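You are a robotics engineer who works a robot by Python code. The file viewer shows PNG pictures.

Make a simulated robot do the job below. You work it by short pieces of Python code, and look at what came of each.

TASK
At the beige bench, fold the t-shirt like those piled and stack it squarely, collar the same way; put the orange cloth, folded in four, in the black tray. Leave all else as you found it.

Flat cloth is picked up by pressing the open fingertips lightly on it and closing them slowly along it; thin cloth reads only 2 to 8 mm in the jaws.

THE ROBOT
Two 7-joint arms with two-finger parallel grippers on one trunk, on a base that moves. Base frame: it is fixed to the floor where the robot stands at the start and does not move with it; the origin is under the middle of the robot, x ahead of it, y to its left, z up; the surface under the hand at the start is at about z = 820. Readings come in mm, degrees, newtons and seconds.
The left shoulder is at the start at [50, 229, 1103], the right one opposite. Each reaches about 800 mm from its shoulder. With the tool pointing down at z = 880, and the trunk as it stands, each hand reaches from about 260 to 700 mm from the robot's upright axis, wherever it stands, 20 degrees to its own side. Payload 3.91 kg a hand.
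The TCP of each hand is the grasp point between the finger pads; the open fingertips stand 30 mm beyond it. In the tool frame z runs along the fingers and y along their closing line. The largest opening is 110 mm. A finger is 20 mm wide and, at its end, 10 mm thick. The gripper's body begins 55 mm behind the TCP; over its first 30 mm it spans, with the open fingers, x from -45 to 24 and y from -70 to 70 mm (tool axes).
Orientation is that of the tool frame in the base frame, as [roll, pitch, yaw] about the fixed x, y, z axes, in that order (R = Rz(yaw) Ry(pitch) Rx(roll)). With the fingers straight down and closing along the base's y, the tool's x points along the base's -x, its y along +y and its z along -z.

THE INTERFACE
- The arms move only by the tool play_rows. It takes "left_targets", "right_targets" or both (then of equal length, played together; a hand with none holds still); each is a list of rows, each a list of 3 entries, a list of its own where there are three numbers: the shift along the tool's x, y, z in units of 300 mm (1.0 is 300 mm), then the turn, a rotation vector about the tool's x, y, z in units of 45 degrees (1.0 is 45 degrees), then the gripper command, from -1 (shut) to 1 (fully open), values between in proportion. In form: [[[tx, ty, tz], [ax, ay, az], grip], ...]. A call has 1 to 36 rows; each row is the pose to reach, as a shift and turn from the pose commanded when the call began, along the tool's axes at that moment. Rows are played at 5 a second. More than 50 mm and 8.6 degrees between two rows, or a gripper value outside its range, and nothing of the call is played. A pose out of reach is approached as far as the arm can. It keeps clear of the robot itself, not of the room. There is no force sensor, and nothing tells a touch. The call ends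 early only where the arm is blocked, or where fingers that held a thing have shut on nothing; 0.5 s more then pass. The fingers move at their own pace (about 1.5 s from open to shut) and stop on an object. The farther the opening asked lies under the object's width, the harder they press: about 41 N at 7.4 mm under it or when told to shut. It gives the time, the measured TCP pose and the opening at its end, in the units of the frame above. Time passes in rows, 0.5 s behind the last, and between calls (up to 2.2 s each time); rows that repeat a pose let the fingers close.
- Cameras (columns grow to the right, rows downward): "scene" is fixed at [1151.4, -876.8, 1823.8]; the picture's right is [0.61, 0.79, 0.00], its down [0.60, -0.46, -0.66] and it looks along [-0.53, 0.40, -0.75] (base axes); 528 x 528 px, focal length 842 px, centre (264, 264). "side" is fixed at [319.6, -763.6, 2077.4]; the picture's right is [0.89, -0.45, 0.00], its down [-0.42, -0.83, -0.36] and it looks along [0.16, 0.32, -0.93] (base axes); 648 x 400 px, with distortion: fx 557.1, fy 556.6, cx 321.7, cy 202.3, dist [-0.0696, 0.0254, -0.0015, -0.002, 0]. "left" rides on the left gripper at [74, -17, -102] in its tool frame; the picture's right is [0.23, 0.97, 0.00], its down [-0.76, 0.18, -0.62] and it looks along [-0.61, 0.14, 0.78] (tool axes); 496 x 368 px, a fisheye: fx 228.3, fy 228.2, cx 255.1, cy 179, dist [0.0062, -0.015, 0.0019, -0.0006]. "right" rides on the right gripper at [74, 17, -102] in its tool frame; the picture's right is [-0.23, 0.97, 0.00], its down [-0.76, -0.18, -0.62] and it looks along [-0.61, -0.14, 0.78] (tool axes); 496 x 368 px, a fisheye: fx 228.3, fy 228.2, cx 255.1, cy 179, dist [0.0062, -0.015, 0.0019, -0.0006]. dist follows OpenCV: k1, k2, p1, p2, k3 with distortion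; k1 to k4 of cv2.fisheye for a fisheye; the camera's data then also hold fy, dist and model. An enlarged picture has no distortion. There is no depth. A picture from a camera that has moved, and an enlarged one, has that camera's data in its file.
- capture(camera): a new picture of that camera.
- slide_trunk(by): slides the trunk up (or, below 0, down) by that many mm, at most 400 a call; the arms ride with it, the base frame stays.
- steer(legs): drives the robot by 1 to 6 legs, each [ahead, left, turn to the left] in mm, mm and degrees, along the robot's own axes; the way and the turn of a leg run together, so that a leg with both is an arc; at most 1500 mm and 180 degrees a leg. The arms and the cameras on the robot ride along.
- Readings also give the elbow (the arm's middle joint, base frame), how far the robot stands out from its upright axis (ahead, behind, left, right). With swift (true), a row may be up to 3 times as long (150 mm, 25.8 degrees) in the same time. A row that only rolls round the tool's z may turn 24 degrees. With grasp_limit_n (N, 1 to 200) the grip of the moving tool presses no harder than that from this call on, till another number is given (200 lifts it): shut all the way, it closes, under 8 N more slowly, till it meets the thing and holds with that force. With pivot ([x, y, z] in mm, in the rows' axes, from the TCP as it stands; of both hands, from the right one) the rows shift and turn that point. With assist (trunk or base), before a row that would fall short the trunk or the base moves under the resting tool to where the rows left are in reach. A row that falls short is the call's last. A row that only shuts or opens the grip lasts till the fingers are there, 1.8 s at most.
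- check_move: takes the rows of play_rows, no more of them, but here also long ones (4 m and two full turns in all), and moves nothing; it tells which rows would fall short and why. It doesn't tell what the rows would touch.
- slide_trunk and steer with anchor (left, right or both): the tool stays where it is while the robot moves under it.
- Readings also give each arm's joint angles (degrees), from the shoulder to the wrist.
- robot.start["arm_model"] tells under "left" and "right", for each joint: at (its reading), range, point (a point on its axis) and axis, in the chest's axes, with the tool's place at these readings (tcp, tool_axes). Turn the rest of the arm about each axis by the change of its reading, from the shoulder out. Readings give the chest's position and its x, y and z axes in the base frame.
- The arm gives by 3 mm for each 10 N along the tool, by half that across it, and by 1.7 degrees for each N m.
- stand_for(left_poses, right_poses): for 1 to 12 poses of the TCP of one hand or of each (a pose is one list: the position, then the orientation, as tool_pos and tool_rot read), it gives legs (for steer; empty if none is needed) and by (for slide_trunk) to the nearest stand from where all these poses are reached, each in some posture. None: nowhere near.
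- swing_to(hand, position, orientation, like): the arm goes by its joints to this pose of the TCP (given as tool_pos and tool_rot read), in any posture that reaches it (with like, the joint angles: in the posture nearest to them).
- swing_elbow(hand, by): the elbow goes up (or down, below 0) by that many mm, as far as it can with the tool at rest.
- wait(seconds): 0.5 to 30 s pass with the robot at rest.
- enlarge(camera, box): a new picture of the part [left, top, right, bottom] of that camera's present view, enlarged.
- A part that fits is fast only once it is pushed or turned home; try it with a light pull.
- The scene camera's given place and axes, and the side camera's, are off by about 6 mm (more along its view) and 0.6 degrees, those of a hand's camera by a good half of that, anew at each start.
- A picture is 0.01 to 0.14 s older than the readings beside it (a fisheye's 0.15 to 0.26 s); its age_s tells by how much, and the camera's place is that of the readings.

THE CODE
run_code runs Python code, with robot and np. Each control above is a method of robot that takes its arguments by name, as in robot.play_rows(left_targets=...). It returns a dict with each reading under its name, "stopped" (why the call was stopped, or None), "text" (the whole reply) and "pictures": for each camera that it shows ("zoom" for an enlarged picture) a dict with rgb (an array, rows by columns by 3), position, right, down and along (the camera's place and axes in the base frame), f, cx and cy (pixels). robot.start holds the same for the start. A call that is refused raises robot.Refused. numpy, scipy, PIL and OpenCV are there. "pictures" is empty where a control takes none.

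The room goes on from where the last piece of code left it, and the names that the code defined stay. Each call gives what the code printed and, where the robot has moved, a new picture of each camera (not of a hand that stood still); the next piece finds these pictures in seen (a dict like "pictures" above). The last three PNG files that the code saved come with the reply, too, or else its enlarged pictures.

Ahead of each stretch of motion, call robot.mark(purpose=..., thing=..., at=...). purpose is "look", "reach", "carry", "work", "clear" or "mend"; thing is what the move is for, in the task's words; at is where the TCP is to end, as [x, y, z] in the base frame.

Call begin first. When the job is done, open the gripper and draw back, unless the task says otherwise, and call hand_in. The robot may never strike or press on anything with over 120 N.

Request:
begin()

```text
The code runs in /workdir/runs/start0.
t: 0.0
left_tool_pos: [417.4, 11.4, 1042.7]
left_tool_rot: [-179.9, -0.3, -179.6]
left_finger_gap: 110.0
left_joint angles: [101.1, 16.1, -79.9, 93.6, -78.0, 102.2, -99.7]
left_elbow: [347.0, 296.1, 1164.9]
right_tool_pos: [322.6, -372.3, 987.1]
right_tool_rot: [179.7, 0.3, 179.7]
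right_finger_gap: 110.0
right_joint angles: [3.4, 102.6, 5.1, 125.2, 105.2, -89.2, 35.6]
right_elbow: [65.8, -531.0, 1174.1]
trunk travel left (down, up): [-323.0, 180.0]
robot x, y, heading: [-1.6, 0.7, -0.1]
stands out: [460.0, 300.0, 360.0, 600.0]
chest position: [-0.1, 0.0, 1103.2]
chest axes: [[1.0, 0.0, 0.0], [0.0, 1.0, 0.0], [0.0, 0.0, 1.0]]
at 0 s; pictures: scene, right, left, side
```

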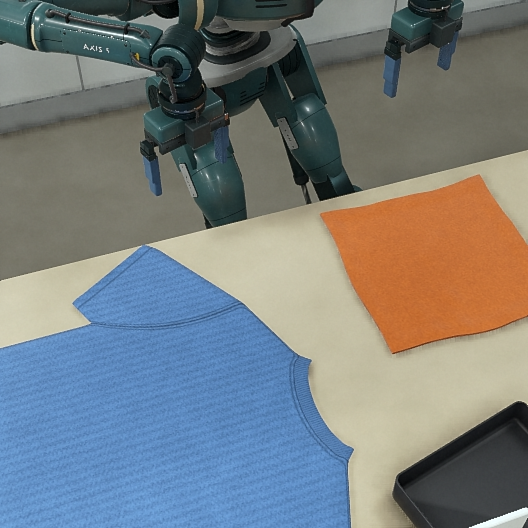

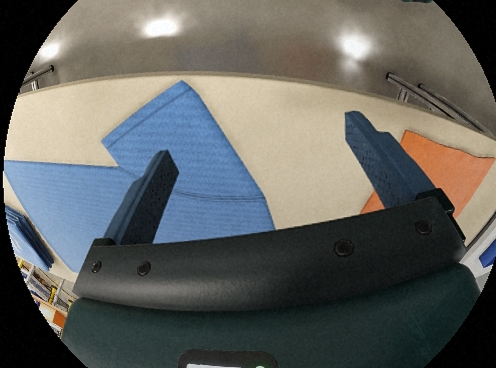

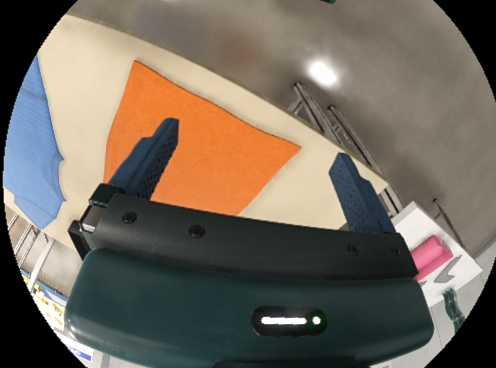

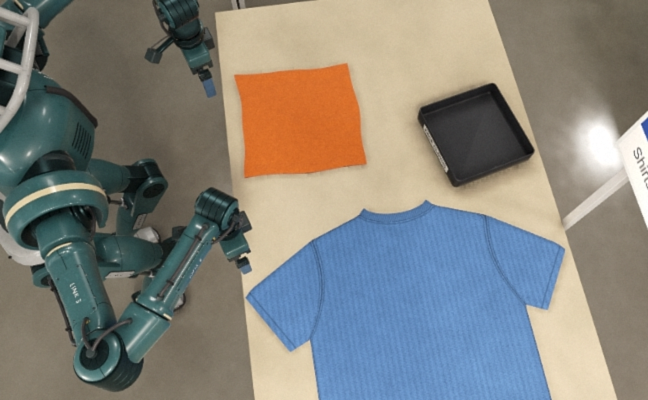

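```python
import numpy as np, cv2, json
from PIL import Image
S=robot.start
print(S.keys())
for k,p in S['pictures'].items():
    print(k,{a:(b if a!='rgb' else b.shape) for a,b in p.items()})
print(S['arm_model'])
print(S['text'])
for k in ['right','left','side']:
    im=Image.fromarray(S['pictures'][k]['rgb'])
    im.resize((im.width*3,im.height*3),Image.LANCZOS).save(f'{k}0.png')
```

```text
dict_keys(['stopped', 'text', 't', 'left_tool_pos', 'left_tool_rot', 'left_finger_gap', 'left_joint angles', 'left_elbow', 'right_tool_pos', 'right_tool_rot', 'right_finger_gap', 'right_joint angles', 'right_elbow', 'trunk travel left (down, up)', 'robot x, y, heading', 'stands out', 'chest position', 'chest axes', 'pictures', 'arm_model'])
scene {'position': array([1151.4, -876.8, 1823.8]), 'right': array([0.6076, 0.7943, 0.    ]), 'down': array([ 0.5951, -0.4552, -0.6623]), 'along': array([-0.5261,  0.4024, -0.7492]), 'f': 841.5, 'cx': 264.0, 'cy': 264.0, 'age_s': 0.099, 'rgb': (528, 528, 3)}
right {'position': array([ 248.4, -355.4, 1088.4]), 'right': array([0.2306, 0.9731, 0.0053]), 'down': array([ 0.7575, -0.1829,  0.6266]), 'along': array([ 0.6107, -0.1404, -0.7793]), 'f': 228.3, 'cx': 255.1, 'cy': 179.0, 'fy': 228.2, 'dist': array([ 0.0062, -0.015 ,  0.0019, -0.0006]), 'model': 'fisheye', 'age_s': 0.221, 'rgb': (368, 496, 3)}
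left {'position': array([ 344.7,   -6.8, 1144.7]), 'right': array([-2.361e-01,  9.717e-01, -3.000e-04]), 'down': array([0.7631, 0.1856, 0.6191]), 'along': array([ 0.6017,  0.1459, -0.7853]), 'f': 228.3, 'cx': 255.1, 'cy': 179.0, 'fy': 228.2, 'dist': array([ 0.0062, -0.015 ,  0.0019, -0.0006]), 'model': 'fisheye', 'age_s': 0.21, 'rgb': (368, 496, 3)}
side {'position': array([ 319.6, -763.6, 2077.4]), 'right': array([ 0.8912, -0.4536,  0.    ]), 'down': array([-0.4226, -0.8303, -0.3633]), 'along': array([ 0.1648,  0.3238, -0.9317]), 'f': 557.1, 'cx': 321.7, 'cy': 202.3, 'fy': 556.6, 'dist': array([-0.0696,  0.0254, -0.0015, -0.002 ,  0.    ]), 'model': 'radial', 'age_s': 0.119, 'rgb': (400, 648, 3)}
{'left': {'at': [101.08, 16.05, -79.94, 93.61, -77.99, 102.21, -99.74], 'range': [[-66.0, 170.0], [-23.0, 147.0], [-147.0, 147.0], [2.0, 144.0], [-164.0, 164.0], [-115.0, 115.0], [-172.0, 172.0]], 'point': [[50.0, 164.6, 0.0], [50.0, 229.0, 0.0], [137.7, 254.7, 17.2], [347.0, 295.8, 61.7], [382.8, 207.8, 86.0], [418.3, 11.6, 129.2], [418.0, 11.5, 74.2]], 'axis': [[0.0, -1.0, 0.0], [-0.1922, 0.0, 0.9814], [-0.9431, -0.2765, -0.1847], [0.2367, -0.1679, -0.957], [-0.1737, 0.9618, -0.2117], [0.9843, 0.1767, -0.005], [0.0049, 0.0011, 1.0]], 'slides': [False, False, False, False, False, False, False], 'tcp': [417.3, 11.4, -60.8], 'tool_axes': [[-1.0, -0.0076, 0.0049], [-0.0076, 1.0, -0.0011], [-0.0049, -0.0011, -1.0]]}, 'right': {'at': [3.39, 102.62, 5.13, 125.19, 105.23, -89.23, 35.62], 'range': [[-66.0, 170.0], [-23.0, 147.0], [-147.0, 147.0], [2.0, 144.0], [-164.0, 164.0], [-115.0, 115.0], [-172.0, 172.0]], 'point': [[50.0, -164.6, 0.0], [50.0, -229.0, 0.0], [48.8, -319.8, 20.3], [65.8, -531.1, 70.5], [155.3, -491.3, 75.2], [321.7, -373.4, 73.8], [322.0, -373.1, 18.8]], 'axis': [[0.0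, -1.0, 0.0], [-0.9982, 0.0, -0.0591], [-0.0129, -0.9758, 0.2181], [-0.1467, 0.2176, 0.965], [0.8158, 0.5783, -0.0064], [0.5783, -0.8158, -0.0005], [0.0055, 0.0045, -1.0]], 'slides': [False, False, False, False, False, False, False], 'tcp': [322.8, -372.5, -116.1], 'tool_axes': [[-1.0, 0.0051, -0.0055], [0.005, 1.0, 0.0045], [0.0055, 0.0045, -1.0]]}}
t: 0.0
left_tool_pos: [417.4, 11.4, 1042.7]
left_tool_rot: [-179.9, -0.3, -179.6]
left_finger_gap: 110.0
left_joint angles: [101.1, 16.1, -79.9, 93.6, -78.0, 102.2, -99.7]
left_elbow: [347.0, 296.1, 1164.9]
right_tool_pos: [322.6, -372.3, 987.1]
right_tool_rot: [179.7, 0.3, 179.7]
right_finger_gap: 110.0
right_joint angles: [3.4, 102.6, 5.1, 125.2, 105.2, -89.2, 35.6]
right_elbow: [65.8, -531.0, 1174.1]
trunk travel left (down, up): [-323.0, 180.0]
robot x, y, heading: [-1.6, 0.7, -0.1]
stands out: [460.0, 300.0, 360.0, 600.0]
chest position: [-0.1, 0.0, 1103.2]
chest axes: [[1.0, 0.0, 0.0], [0.0, 1.0, 0.0], [0.0, 0.0, 1.0]]
at 0 s; pictures: right0.png, left0.png, side0.png
```

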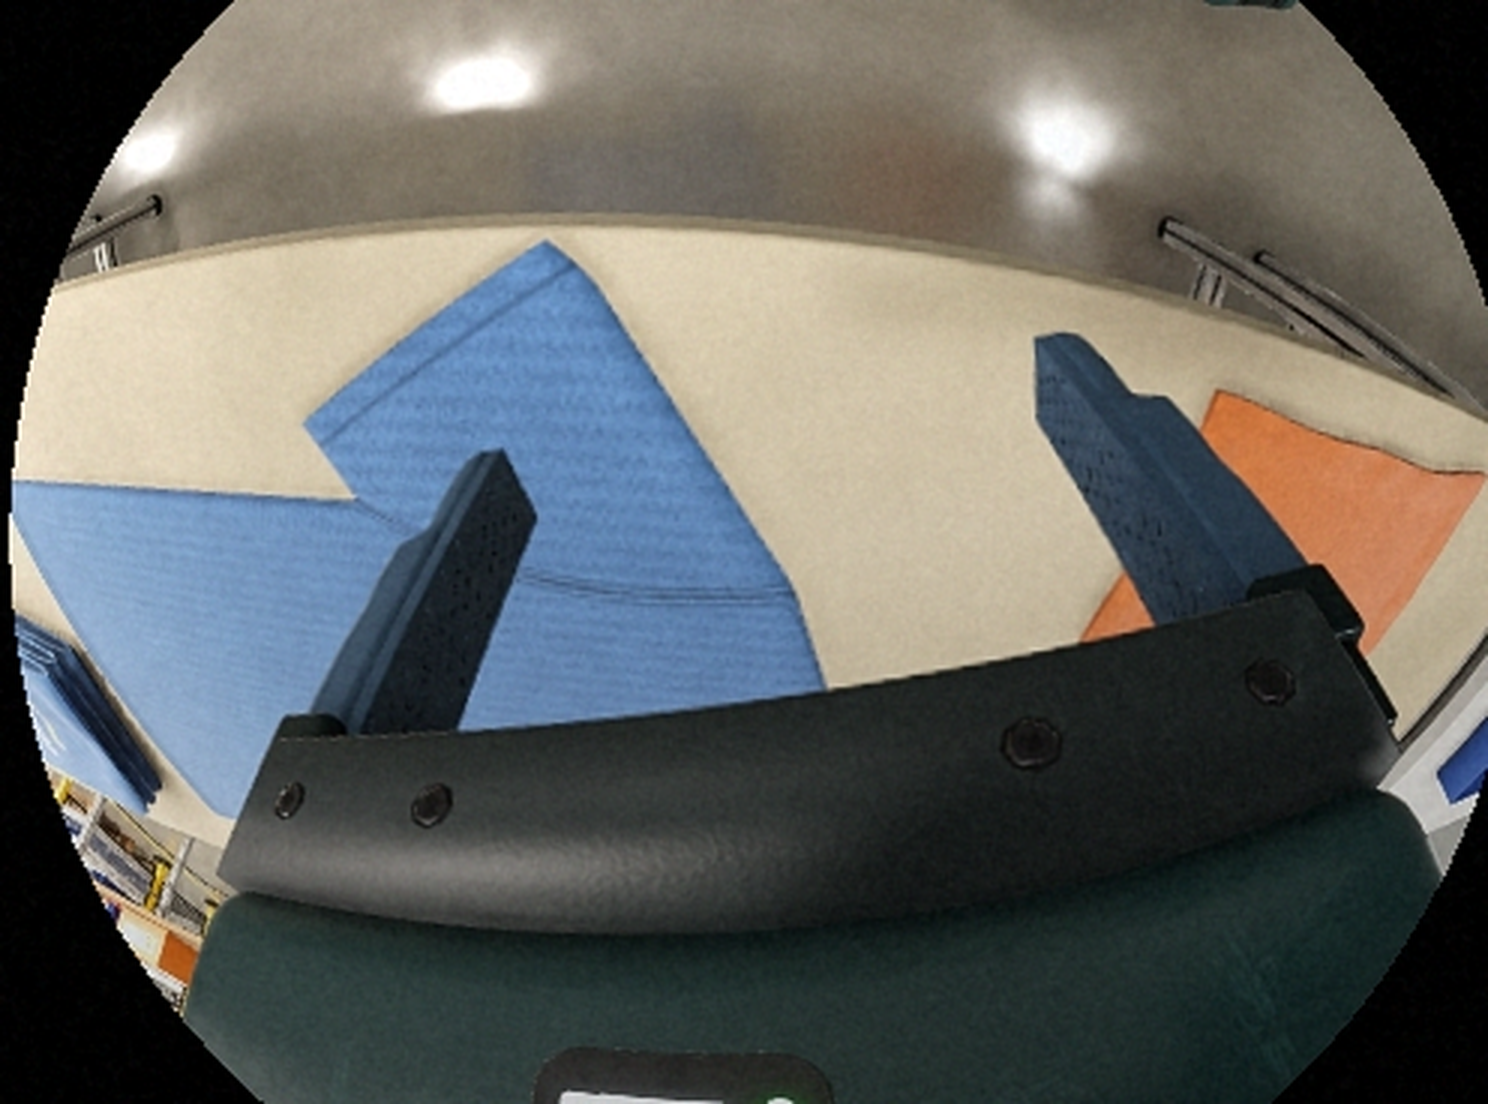

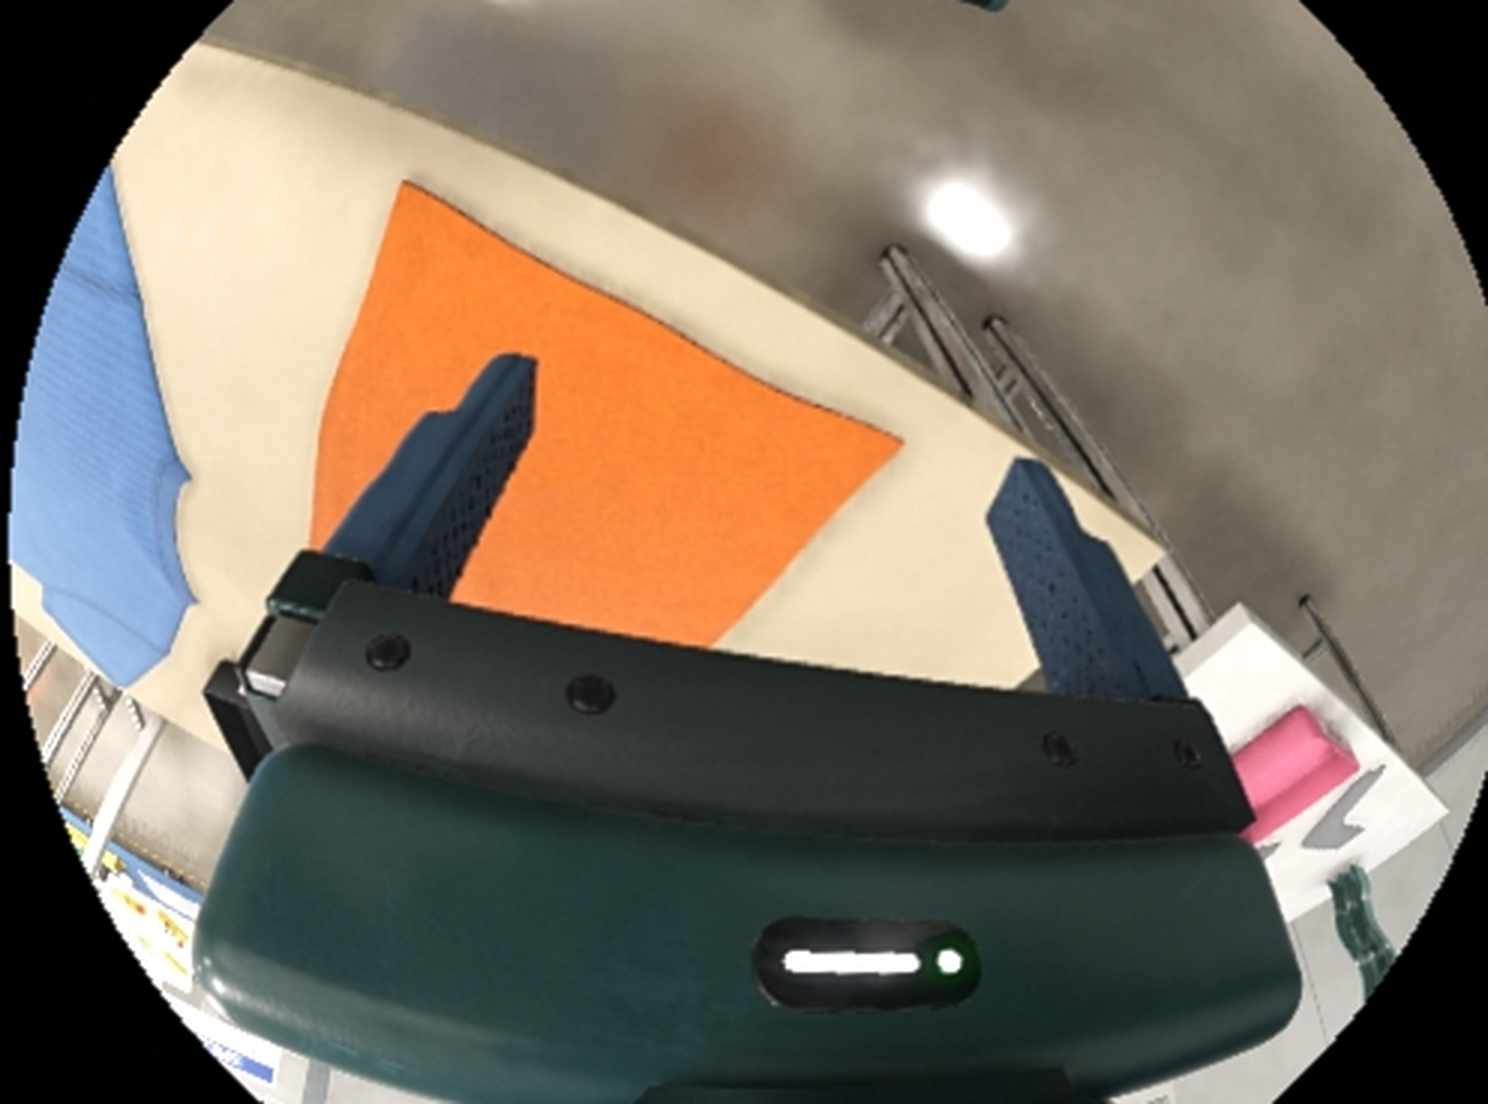

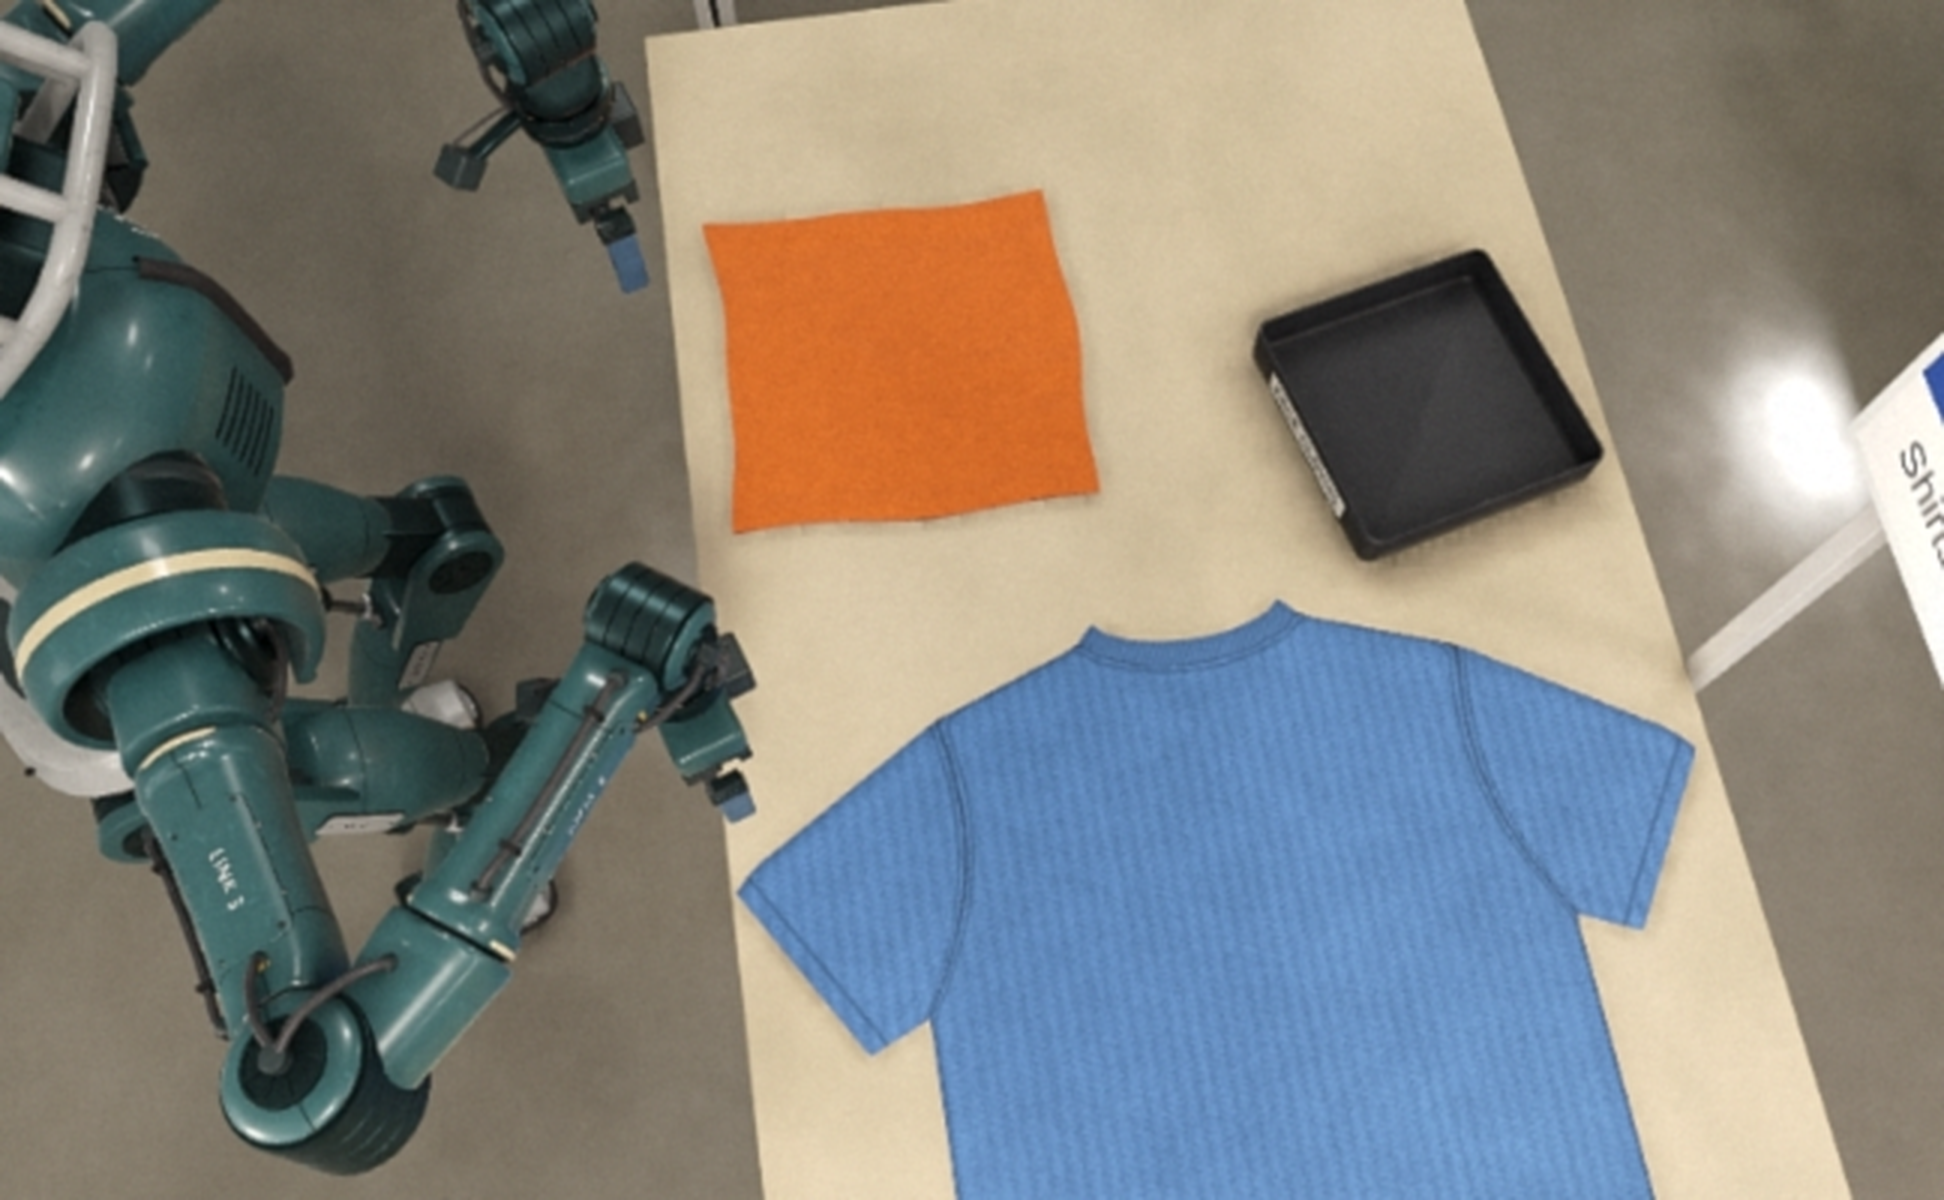

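```python
from scipy.spatial.transform import Rotation as Rot
from PIL import ImageDraw
def proj(p,P):
    P=np.asarray(P,float); d=P-p['position']
    x=d@p['right']; y=d@p['down']; z=d@p['along']
    f=p['f']; fy=p.get('fy',f); m=p.get('model')
    if m=='fisheye':
        r=np.hypot(x,y); th=np.arctan2(r,z); k=p['dist']
        td=th*(1+k[0]*th**2+k[1]*th**4+k[2]*th**6+k[3]*th**8)
        s=td/np.maximum(r,1e-9); u=x*s; v=y*s
        bad=th>1.5
    else:
        bad=z<1
        u=x/z; v=y/z
        if m=='radial':
            k1,k2,p1,p2,k3=p['dist']; r2=u*u+v*v; c=1+k1*r2+k2*r2**2+k3*r2**3
            u,v=u*c+2*p1*u*v+p2*(r2+2*u*u), v*c+p1*(r2+2*v*v)+2*p2*u*v
    U=np.where(bad,-1e4,f*u+p['cx']); V=np.where(bad,-1e4,fy*v+p['cy'])
    return np.stack([U,V],-1)
def ray(p,uv):
    f=p['f']; fy=p.get('fy',f); m=p.get('model')
    u=(uv[0]-p['cx'])/f; v=(uv[1]-p['cy'])/fy
    if m=='fisheye':
        td=np.hypot(u,v); th=td; k=p['dist']
        for _ in range(30): th=td/(1+k[0]*th**2+k[1]*th**4+k[2]*th**6+k[3]*th**8)
        d=np.array([u/td*np.sin(th),v/td*np.sin(th),np.cos(th)])
    else:
        if m=='radial':
            u,v=cv2.undistortPoints(np.array([[[u,v]]],float),np.eye(3),np.array(p['dist']))[0,0]
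        d=np.array([u,v,1.])
    D=d[0]*p['right']+d[1]*p['down']+d[2]*p['along']
    return D/np.linalg.norm(D)
def hit(p,uv,z=820):
    D=ray(p,uv); t=(z-p['position'][2])/D[2]; return p['position']+t*D
def tri(obs):
    A=np.zeros((3,3)); b=np.zeros(3)
    for p,uv in obs:
        D=ray(p,uv); M=np.eye(3)-np.outer(D,D); A+=M; b+=M@p['position']
    X=np.linalg.solve(A,b)
    return X,[np.linalg.norm(np.cross(X-p['position'],ray(p,uv))).round(1) for p,uv in obs]
def ortho(p,x0,x1,y0,y1,z=820,s=1.0,name=None,grid=100):
    # picture: up = +x, left = +y
    xs=np.arange(x1,x0,-1/s); ys=np.arange(y1,y0,-1/s)
    X,Y=np.meshgrid(xs,ys,indexing='ij')
    uv=proj(p,np.stack([X,Y,np.full_like(X,z)],-1)).astype(np.float32)
    im=cv2.remap(p['rgb'],uv[...,0],uv[...,1],cv2.INTER_CUBIC)
    im=Image.fromarray(im); d=ImageDraw.Draw(im,'RGBA')
    if grid:
        for x in range(int(np.ceil(x0/grid))*grid,int(x1),grid):
            d.line([(0,(x1-x)*s),(im.width,(x1-x)*s)],fill=(255,255,255,70)); d.text((2,(x1-x)*s),str(x),fill=(255,0,0))
        for y in range(int(np.ceil(y0/grid))*grid,int(y1),grid):
            d.line([((y1-y)*s,0),((y1-y)*s,im.height)],fill=(255,255,255,70)); d.text(((y1-y)*s,2),str(y),fill=(255,0,0))
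    if name: im.save(name)
    return im
P0=S['pictures']
ortho(P0['side'],-100,1400,-1500,500,s=0.7,name='o_side.png')
ortho(P0['right'],-300,1400,-1900,500,s=0.6,name='o_right.png')
ortho(P0['scene'],-100,1400,-1500,500,s=0.7,name='o_scene.png')
```

```text
at 0 s; pictures: o_side.png, o_right.png, o_scene.png
```

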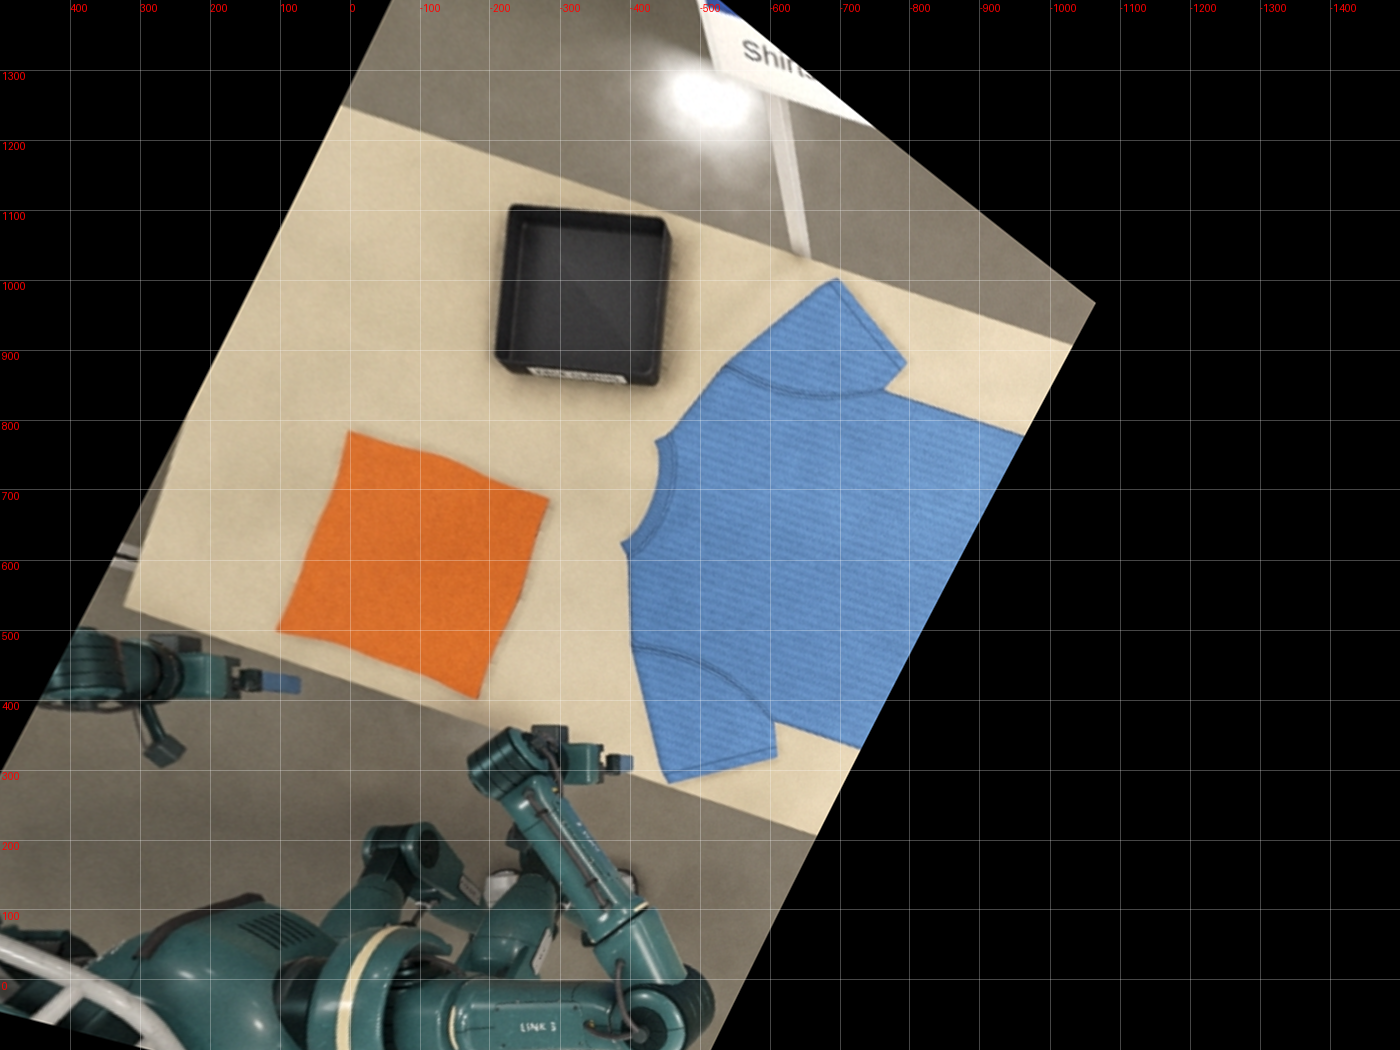

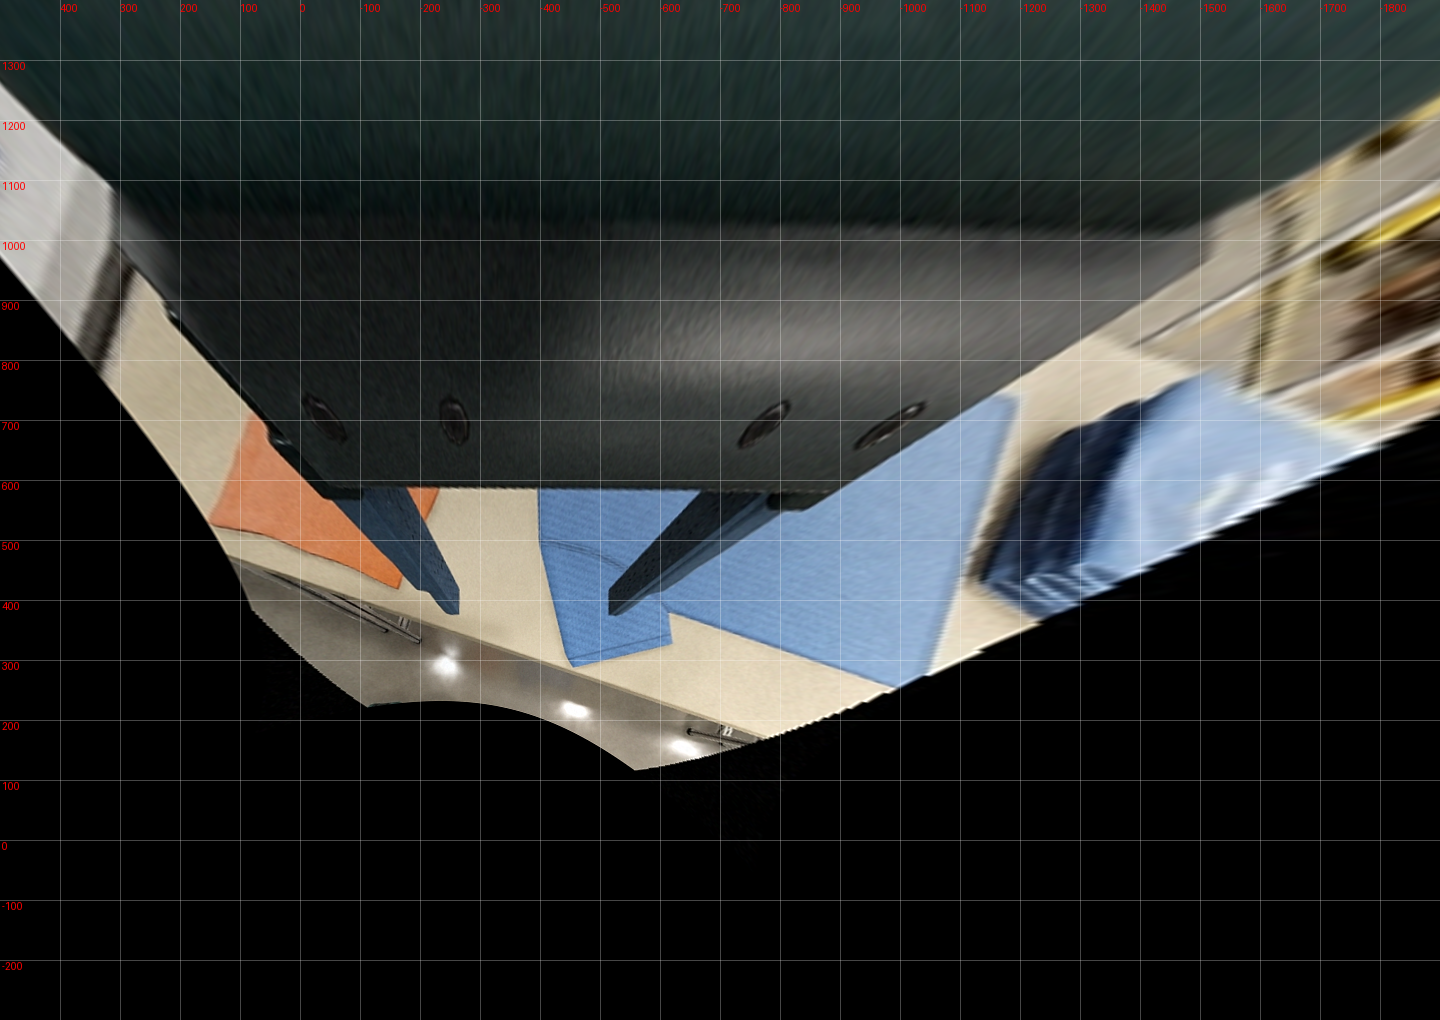

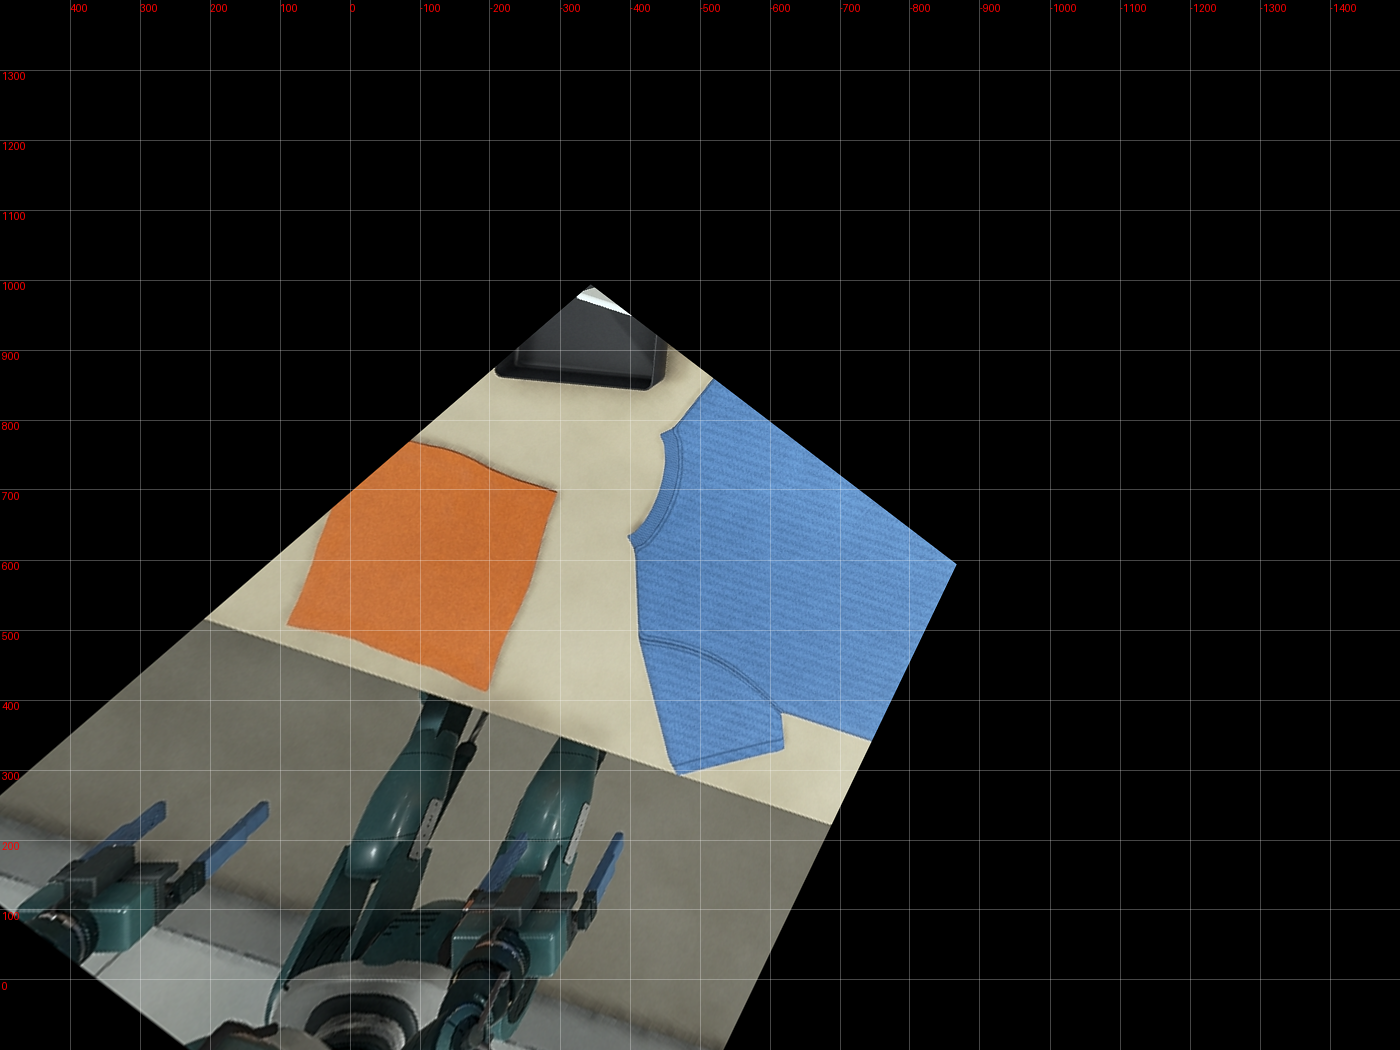

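```python
def zoom(cam,box,name=None):
    r=robot.enlarge(camera=cam,box=box); p=r['pictures']['zoom']
    if name: Image.fromarray(p['rgb']).save(name)
    return p
z1=zoom('side',[548,90,648,250],'z1.png')
z2=zoom('side',[400,70,550,200],'z2.png')
z3=zoom('right',[0,170,90,300],'z3.png')
print(z1['rgb'].shape,z3['rgb'].shape,{k:v for k,v in z3.items() if k!='rgb'})
```

```text
(398, 648, 3) (496, 496, 3) {'position': array([ 248.4, -355.4, 1088.4]), 'right': array([0.2306, 0.9731, 0.0053]), 'down': array([ 0.7575, -0.1829,  0.6266]), 'along': array([ 0.6107, -0.1404, -0.7793]), 'f': 115.7, 'cx': 247.8, 'cy': 247.8, 'age_s': 0.221}
at 0 s; pictures: z1.png, z2.png, z3.png
```

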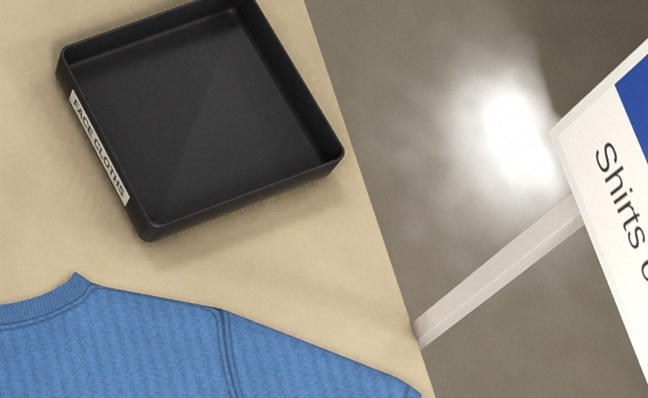

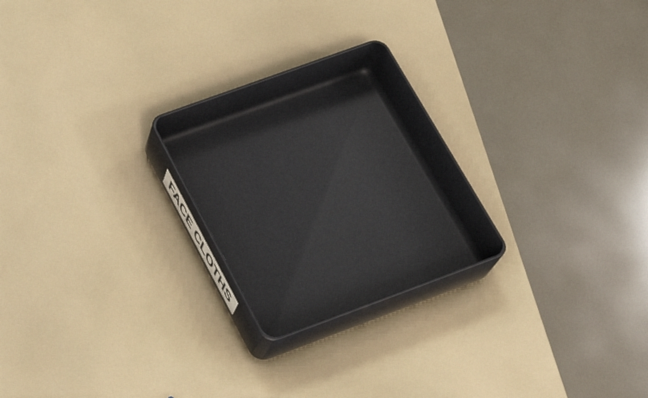

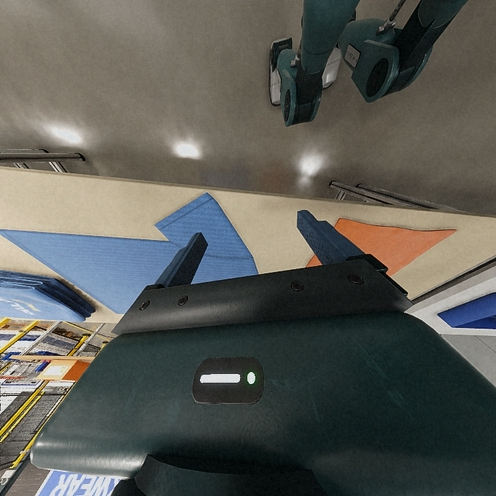

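```python
ang=np.radians(-18.3)
Rb=Rot.from_euler('z',ang).as_matrix()   # bench axes in base frame
def toB(P): return np.asarray(P,float)@Rb
def toW(B): return np.asarray(B,float)@Rb.T
np.set_printoptions(precision=1,suppress=True,linewidth=160)
for uv in [(52,68),(389,75),(421,86),(22,85),(401,95)]:
    print('right',uv,toB(hit(P0['right'],uv,20)))
for uv in [(298,85),(331,108),(435,200),(299,99)]:
    print('left',uv,toB(hit(P0['left'],uv,20)))
print('bench corner',toB(hit(P0['side'],(215.5,12.5))), toB(hit(P0['side'],(255,399))),toB(hit(P0['side'],(488,0))),toB(hit(P0['side'],(617,399))))
za=zoom('scene',[120,0,400,260],'z1.png')
zb=zoom('side',[0,20,260,330],'z2.png')
zc=zoom('left',[0,0,496,368],'z3.png')
```

```text
right (52, 68) [  462.9 -1448.3    20. ]
right (389, 75) [463.8 446.1  20. ]
right (421, 86) [463.3 685.2  20. ]
right (22, 85) [  510.9 -1842.2    20. ]
right (401, 95) [552.2 561.9  20. ]
left (298, 85) [461.1 436.   20. ]
left (331, 108) [458.2 658.8  20. ]
left (435, 200) [ 437.7 2051.6   20. ]
left (299, 99) [519.3 485.1  20. ]
bench corner [408.2 473.4 820. ] [ 407.4 -567.3  820. ] [1183.9  404.2  820. ] [1185.9 -694.3  820. ]
at 0 s; pictures: z1.png, z2.png, z3.png
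```

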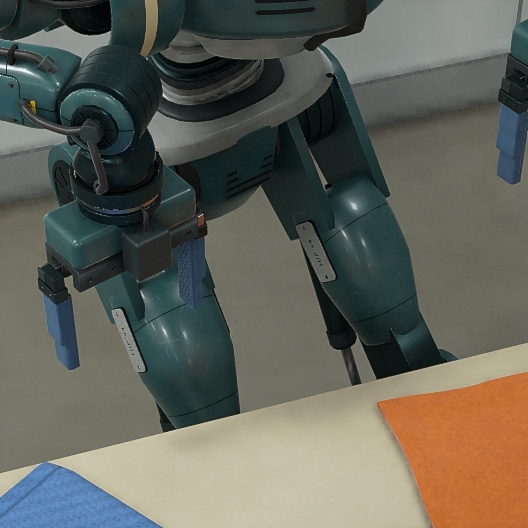

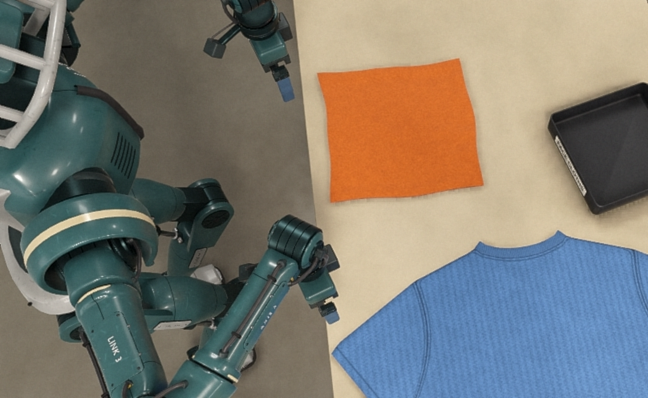

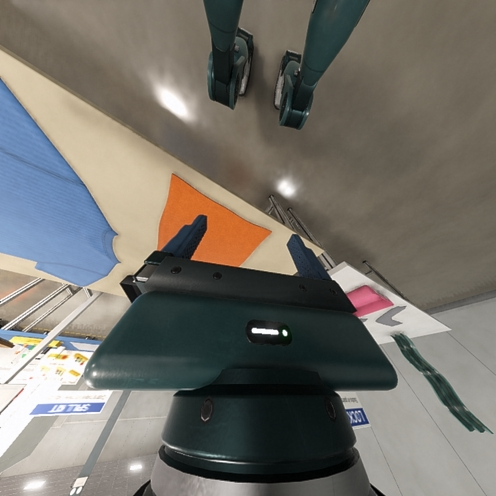

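```python
from scipy.optimize import least_squares
AM=S['arm_model']
def fk(h,q):
    m=AM[h]; R=np.eye(3); t=np.zeros(3); pts=[]
    for i in range(7):
        a=np.array(m['axis'][i]); a=a/np.linalg.norm(a); p=np.array(m['point'][i])
        pts.append(R@p+t)
        Ri=Rot.from_rotvec(a*np.radians(q[i]-m['at'][i])).as_matrix()
        t=R@(p-Ri@p)+t; R=R@Ri
    return R@np.array(m['tcp'])+t, R@np.array(m['tool_axes']).T, pts
for h in ['left','right']:
    p,R,pts=fk(h,AM[h]['at']); print(h,p,np.linalg.norm(pts[3]-pts[1]),np.linalg.norm(pts[5]-pts[3]),np.linalg.norm(p-pts[5]))
    for q4 in [2,10,20,30,40]:
        q=list(AM[h]['at']); q[3]=q4; p,R,pts=fk(h,q); print(q4,np.linalg.norm(pts[5]-pts[1]).round(0),end='; ')
    print()
def RB(yaw=0,tilt=0,side=0):
    # tool orientation in the bench frame: fingers down, camera toward the robot; tilt>0 points the fingers ahead
    return Rot.from_euler('z',yaw,degrees=True).as_matrix()@Rot.from_euler('y',-tilt,degrees=True).as_matrix()@Rot.from_euler('x',side,degrees=True).as_matrix()@np.diag([-1.,1,-1])
def poseW(B,R): return list(map(float,toW(B)))+list(map(float,Rot.from_matrix(Rb@R).as_euler('xyz',degrees=True)))
for X in [800,900,1000,1100]:
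  for tilt in [0,30]:
    try:
        r=robot.stand_for(left_poses=[poseW([X,-280,850],RB(0,tilt))],right_poses=[poseW([X,-860,850],RB(0,tilt))])
        print(X,tilt,r['text'])
    except Exception as e: print(X,tilt,e)
```

```text
left [417.3  11.4 -60.8] 310.60928833504 300.6818584484272 190.0027368223942
2 611.0; 10 611.0; 20 608.0; 30 600.0; 40 587.0; 
right [ 322.8 -372.5 -116.1] 310.6192202681605 300.6077011654891 189.90531851425328
2 611.0; 10 611.0; 20 608.0; 30 600.0; 40 587.0; 
800 0 legs: [[75.0, -675.0, 0.0], [0.0, 0.0, -15.0]]
by: 0.0
800 30 legs: [[75.0, -450.0, 0.0], [0.0, 0.0, -15.0]]
by: -100.0
900 0 legs: [[1125.0, -900.0, 0.0], [0.0, 0.0, -15.0]]
by: 0.0
900 30 legs: [[75.0, -675.0, 0.0], [0.0, 0.0, -15.0]]
by: -100.0
1000 0 legs: [[1125.0, -900.0, 0.0], [0.0, 0.0, -15.0]]
by: 0.0
1000 30 legs: [[1125.0, -900.0, 0.0], [0.0, 0.0, -15.0]]
by: -100.0
1100 0 legs: [[1200.0, -825.0, 0.0]]
by: 0.0
1100 30 legs: [[1125.0, -900.0, 0.0], [0.0, 0.0, -15.0]]
by: 0.0
at 0 s; pictures: scene, side
```

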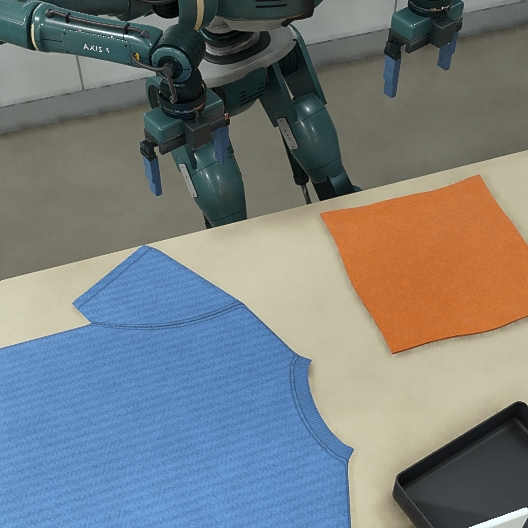

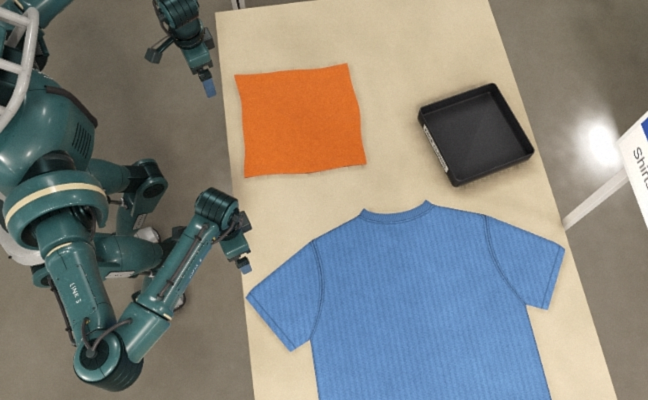

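```python
for i,b in enumerate([[14,210,54,272],[25,235,55,272]]):
    z=zoom('right',b,f'z{i+1}.png'); print({k:v for k,v in z.items() if k!='rgb'})
```

```text
{'position': array([ 248.4, -355.4, 1088.4]), 'right': array([0.2, 1. , 0. ]), 'down': array([ 0.8, -0.2,  0.6]), 'along': array([ 0.6, -0.1, -0.8]), 'f': 253.8, 'cx': 544.1, 'cy': -48.4, 'age_s': 0.221}
{'position': array([ 248.4, -355.4, 1088.4]), 'right': array([0.2, 1. , 0. ]), 'down': array([ 0.8, -0.2,  0.6]), 'along': array([ 0.6, -0.1, -0.8]), 'f': 861.3, 'cx': 1572.2, 'cy': -220.8, 'age_s': 0.221}
at 0 s; pictures: z1.png, z2.png
```

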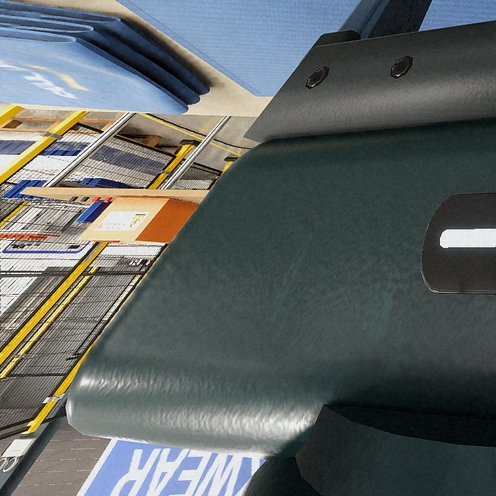

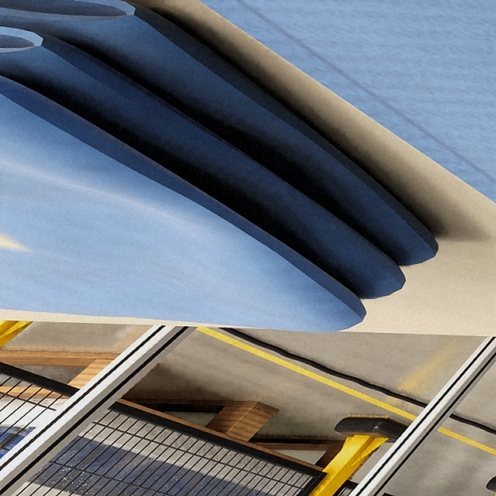

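```python
print('wall foot',toB(hit(P0['scene'],(5,137),0)),toB(hit(P0['scene'],(520,27),0)))
state={'r':S}
cmd={}; grip={'left':110.,'right':110.}
def meas(h,r=None):
    r=r or state['r']
    return toB(r[h+'_tool_pos']), Rb.T@Rot.from_euler('xyz',r[h+'_tool_rot'],degrees=True).as_matrix()
def sync(hs=('left','right')):
    for h in hs: cmd[h]=meas(h)
sync()
def baseB(r=None):
    r=r or state['r']; x,y,hd=r['robot x, y, heading']; b=toB([x,y,0]); return np.array([b[0],b[1],hd+18.3])
def report(r):
    state['r']=r
    print('t',r['t'],'stopped',r['stopped'],'base',baseB(r),'chest z',r['chest position'][2])
    for h in ['left','right']:
        p,R=meas(h,r); e=p-cmd[h][0]; er=np.degrees(Rot.from_matrix(R@cmd[h][1].T).as_rotvec())
        print(' ',h,p,'err',e,er,'gap',r[h+'_finger_gap'],'q',np.array(r[h+'_joint angles']).round(0),'elbow',toB(r[h+'_elbow']).round(0))
def rows_for(h,path):
    p0,R0=cmd[h]; out=[]
    for p,R,w in path:
        t=R0.T@(np.asarray(p,float)-p0)/300; a=np.degrees(Rot.from_matrix(R0.T@R).as_rotvec())/45
        out.append([list(map(float,t)),list(map(float,a)),float(np.clip(2*w/110-1,-1,1))])
    return out
def mkargs(L,R):
    kw={}
    if L is not None: kw['left_targets']=rows_for('left',L)
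    if R is not None: kw['right_targets']=rows_for('right',R)
    return kw
def check(L=None,R=None):
    r=robot.check_move(**mkargs(L,R)); print(r['text']); return r
def play(L=None,R=None,**k):
    r=robot.play_rows(**mkargs(L,R),**k)
    for h,P in (('left',L),('right',R)):
        if P is not None: cmd[h]=(np.asarray(P[-1][0],float),P[-1][1]); grip[h]=P[-1][2]
    report(r)
    if r['stopped']: print(r['text'])
    return r
from scipy.interpolate import PchipInterpolator
def path(h,keys,n=None,v=40,w=7.0,ease=True):
    # keys: list of (pos,R,gap); smooth curve from the commanded pose through them
    K=[(cmd[h][0],cmd[h][1],grip[h])]+[(np.asarray(k[0],float),k[1],k[2]) for k in keys]
    R0=K[0][1]; V=np.array([np.r_[k[0],np.degrees(Rot.from_matrix(k[1]@R0.T).as_rotvec()),k[2]] for k in K])
    d=np.maximum(np.maximum(np.linalg.norm(np.diff(V[:,:3],axis=0),axis=1)/v,np.linalg.norm(np.diff(V[:,3:6],axis=0),axis=1)/w),0.05)
    s=np.r_[0,np.cumsum(d)]; f=PchipInterpolator(s,V)
    fixed=n is not None
    n=n or max(2,int(np.ceil(s[-1]*1.25)))
    while True:
        t=np.linspace(0,1,n+1)
        if ease: t=0.55*t+0.45*(3*t**2-2*t**3)
        X=f(t*s[-1])
        ok=np.linalg.norm(np.diff(X[:,:3],axis=0),axis=1).max()<48 and np.linalg.norm(np.diff(X[:,3:6],axis=0),axis=1).max()<8.3
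        if ok or fixed: break
        n+=1
    return [(x[:3],Rot.from_rotvec(np.radians(x[3:6])).as_matrix()@R0,x[6]) for x in X[1:]]
def both(kl,kr,**k):
    n=max(len(path('left',kl,**k)),len(path('right',kr,**k)))
    k.pop('n',None)
    return path('left',kl,n=n,**k),path('right',kr,n=n,**k)
def mark(purpose,thing,B): robot.mark(purpose=purpose,thing=thing,at=[round(float(a),1) for a in toW(B)])
def leg_to(X,Y,H):
    b=baseB(); th=np.radians(H-b[2]); c,s=np.cos(np.radians(b[2])),np.sin(np.radians(b[2]))
    d=np.array([[c,s],[-s,c]])@np.array([X-b[0],Y-b[1]])
    if abs(th)>1e-4:
        V=np.array([[np.sin(th),-(1-np.cos(th))],[1-np.cos(th),np.sin(th)]])/th; d=np.linalg.solve(V,d)
    return [float(d[0]),float(d[1]),float(np.degrees(th))]
def orthoB(p,x0,x1,y0,y1,z=820,s=1.0,name=None,grid=50):
    xs=x1-(np.arange(int((x1-x0)*s))+.5)/s; ys=y1-(np.arange(int((y1-y0)*s))+.5)/s
    X,Y=np.meshgrid(xs,ys,indexing='ij')
    uv=proj(p,toW(np.stack([X,Y,np.full_like(X,z)],-1))).astype(np.float32)-0.5
    im=Image.fromarray(cv2.remap(p['rgb'],uv[...,0],uv[...,1],cv2.INTER_CUBIC)); d=ImageDraw.Draw(im,'RGBA')
    if grid:
        for x in range(int(np.ceil(x0/grid))*grid,int(x1),grid):
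            d.line([(0,(x1-x)*s),(im.width,(x1-x)*s)],fill=(255,255,255,60)); d.text((2,(x1-x)*s),str(x),fill=(255,0,0))
        for y in range(int(np.ceil(y0/grid))*grid,int(y1),grid):
            d.line([((y1-y)*s,0),((y1-y)*s,im.height)],fill=(255,255,255,60)); d.text(((y1-y)*s,2),str(y),fill=(255,0,0))
    if name: im.save(name)
    return im
orthoB(P0['side'],350,1250,-800,500,s=1.2,name='o1.png')
print(baseB(),leg_to(100,-580,0))
# triangulate landmarks seen by several cameras
lm={'cloth nr':[('side',(245,177.5)),('scene',(321,213)),('left',(135,60.5)),('right',(405.5,130.5))],
 'cloth nl':[('side',(234.5,75)),('scene',(479.5,175.5)),('left',(301.5,147.3))],
 'cloth fr':[('side',(366.5,164)),('scene',(393,353))],
 'sleeve tip':[('side',(246,297)),('scene',(146,245)),('right',(182,80))],
 'sleeve low':[('side',(291,351.5)),('scene',(73,303.5)),('right',(101.3,141.5))],
 'armpit':[('side',(310.3,340)),('scene',(91,323.5)),('right',(118.5,166.3))]}
for k,o in lm.items():
    X,e=tri([(P0[c],uv) for c,uv in o]); print(k,toB(X),e,[ (c,toB(hit(P0[c],uv,821))[:2]) for c,uv in o])
```

```text
wall foot [-972.8 -574.7    0. ] [-983.4 1387.7    0. ]
[-1.7  0.2 18.2] [8.737725609058037, -591.4343909125175, -18.2]
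cloth nr [446.4 -39.6 820.2] [np.float64(9.1), np.float64(12.0), np.float64(8.0), np.float64(13.4)] [('side', array([440.1, -46.9])), ('scene', array([454.1, -52.7])), ('left', array([450.5, -32.5])), ('right', array([449.8, -22.4]))]
cloth nl [445.9 261.2 812.5] [np.float64(4.3), np.float64(8.9), np.float64(9.6)] [('side', array([442.3, 255.4])), ('scene', array([458.8, 244.3])), ('left', array([448.5, 266.6]))]
cloth fr [745.3 -51.2 805.3] [np.float64(2.2), np.float64(2.2)] [('side', array([742.8, -55.9])), ('scene', array([755.5, -59.9]))]
sleeve tip [ 415.9 -343.6  810.3] [np.float64(5.7), np.float64(3.8), np.float64(3.7)] [('side', array([ 411.9, -343.4])), ('scene', array([ 429.2, -348.1])), ('right', array([ 416.8, -340. ]))]
sleeve low [ 503.6 -481.5  819.2] [np.float64(6.9), np.float64(4.9), np.float64(4.0)] [('side', array([ 497.1, -479.3])), ('scene', array([ 511.3, -482.7])), ('right', array([ 506.9, -483.2]))]
armpit [ 549.9 -462.5  818.3] [np.float64(7.4), np.float64(5.1), np.float64(4.4)] [('side', array([ 542.8, -460.9])), ('scene', array([ 558.3, -464.3])), ('right', array([ 553.4, -462.7]))]
at 0 s; pictures: o1.png
```

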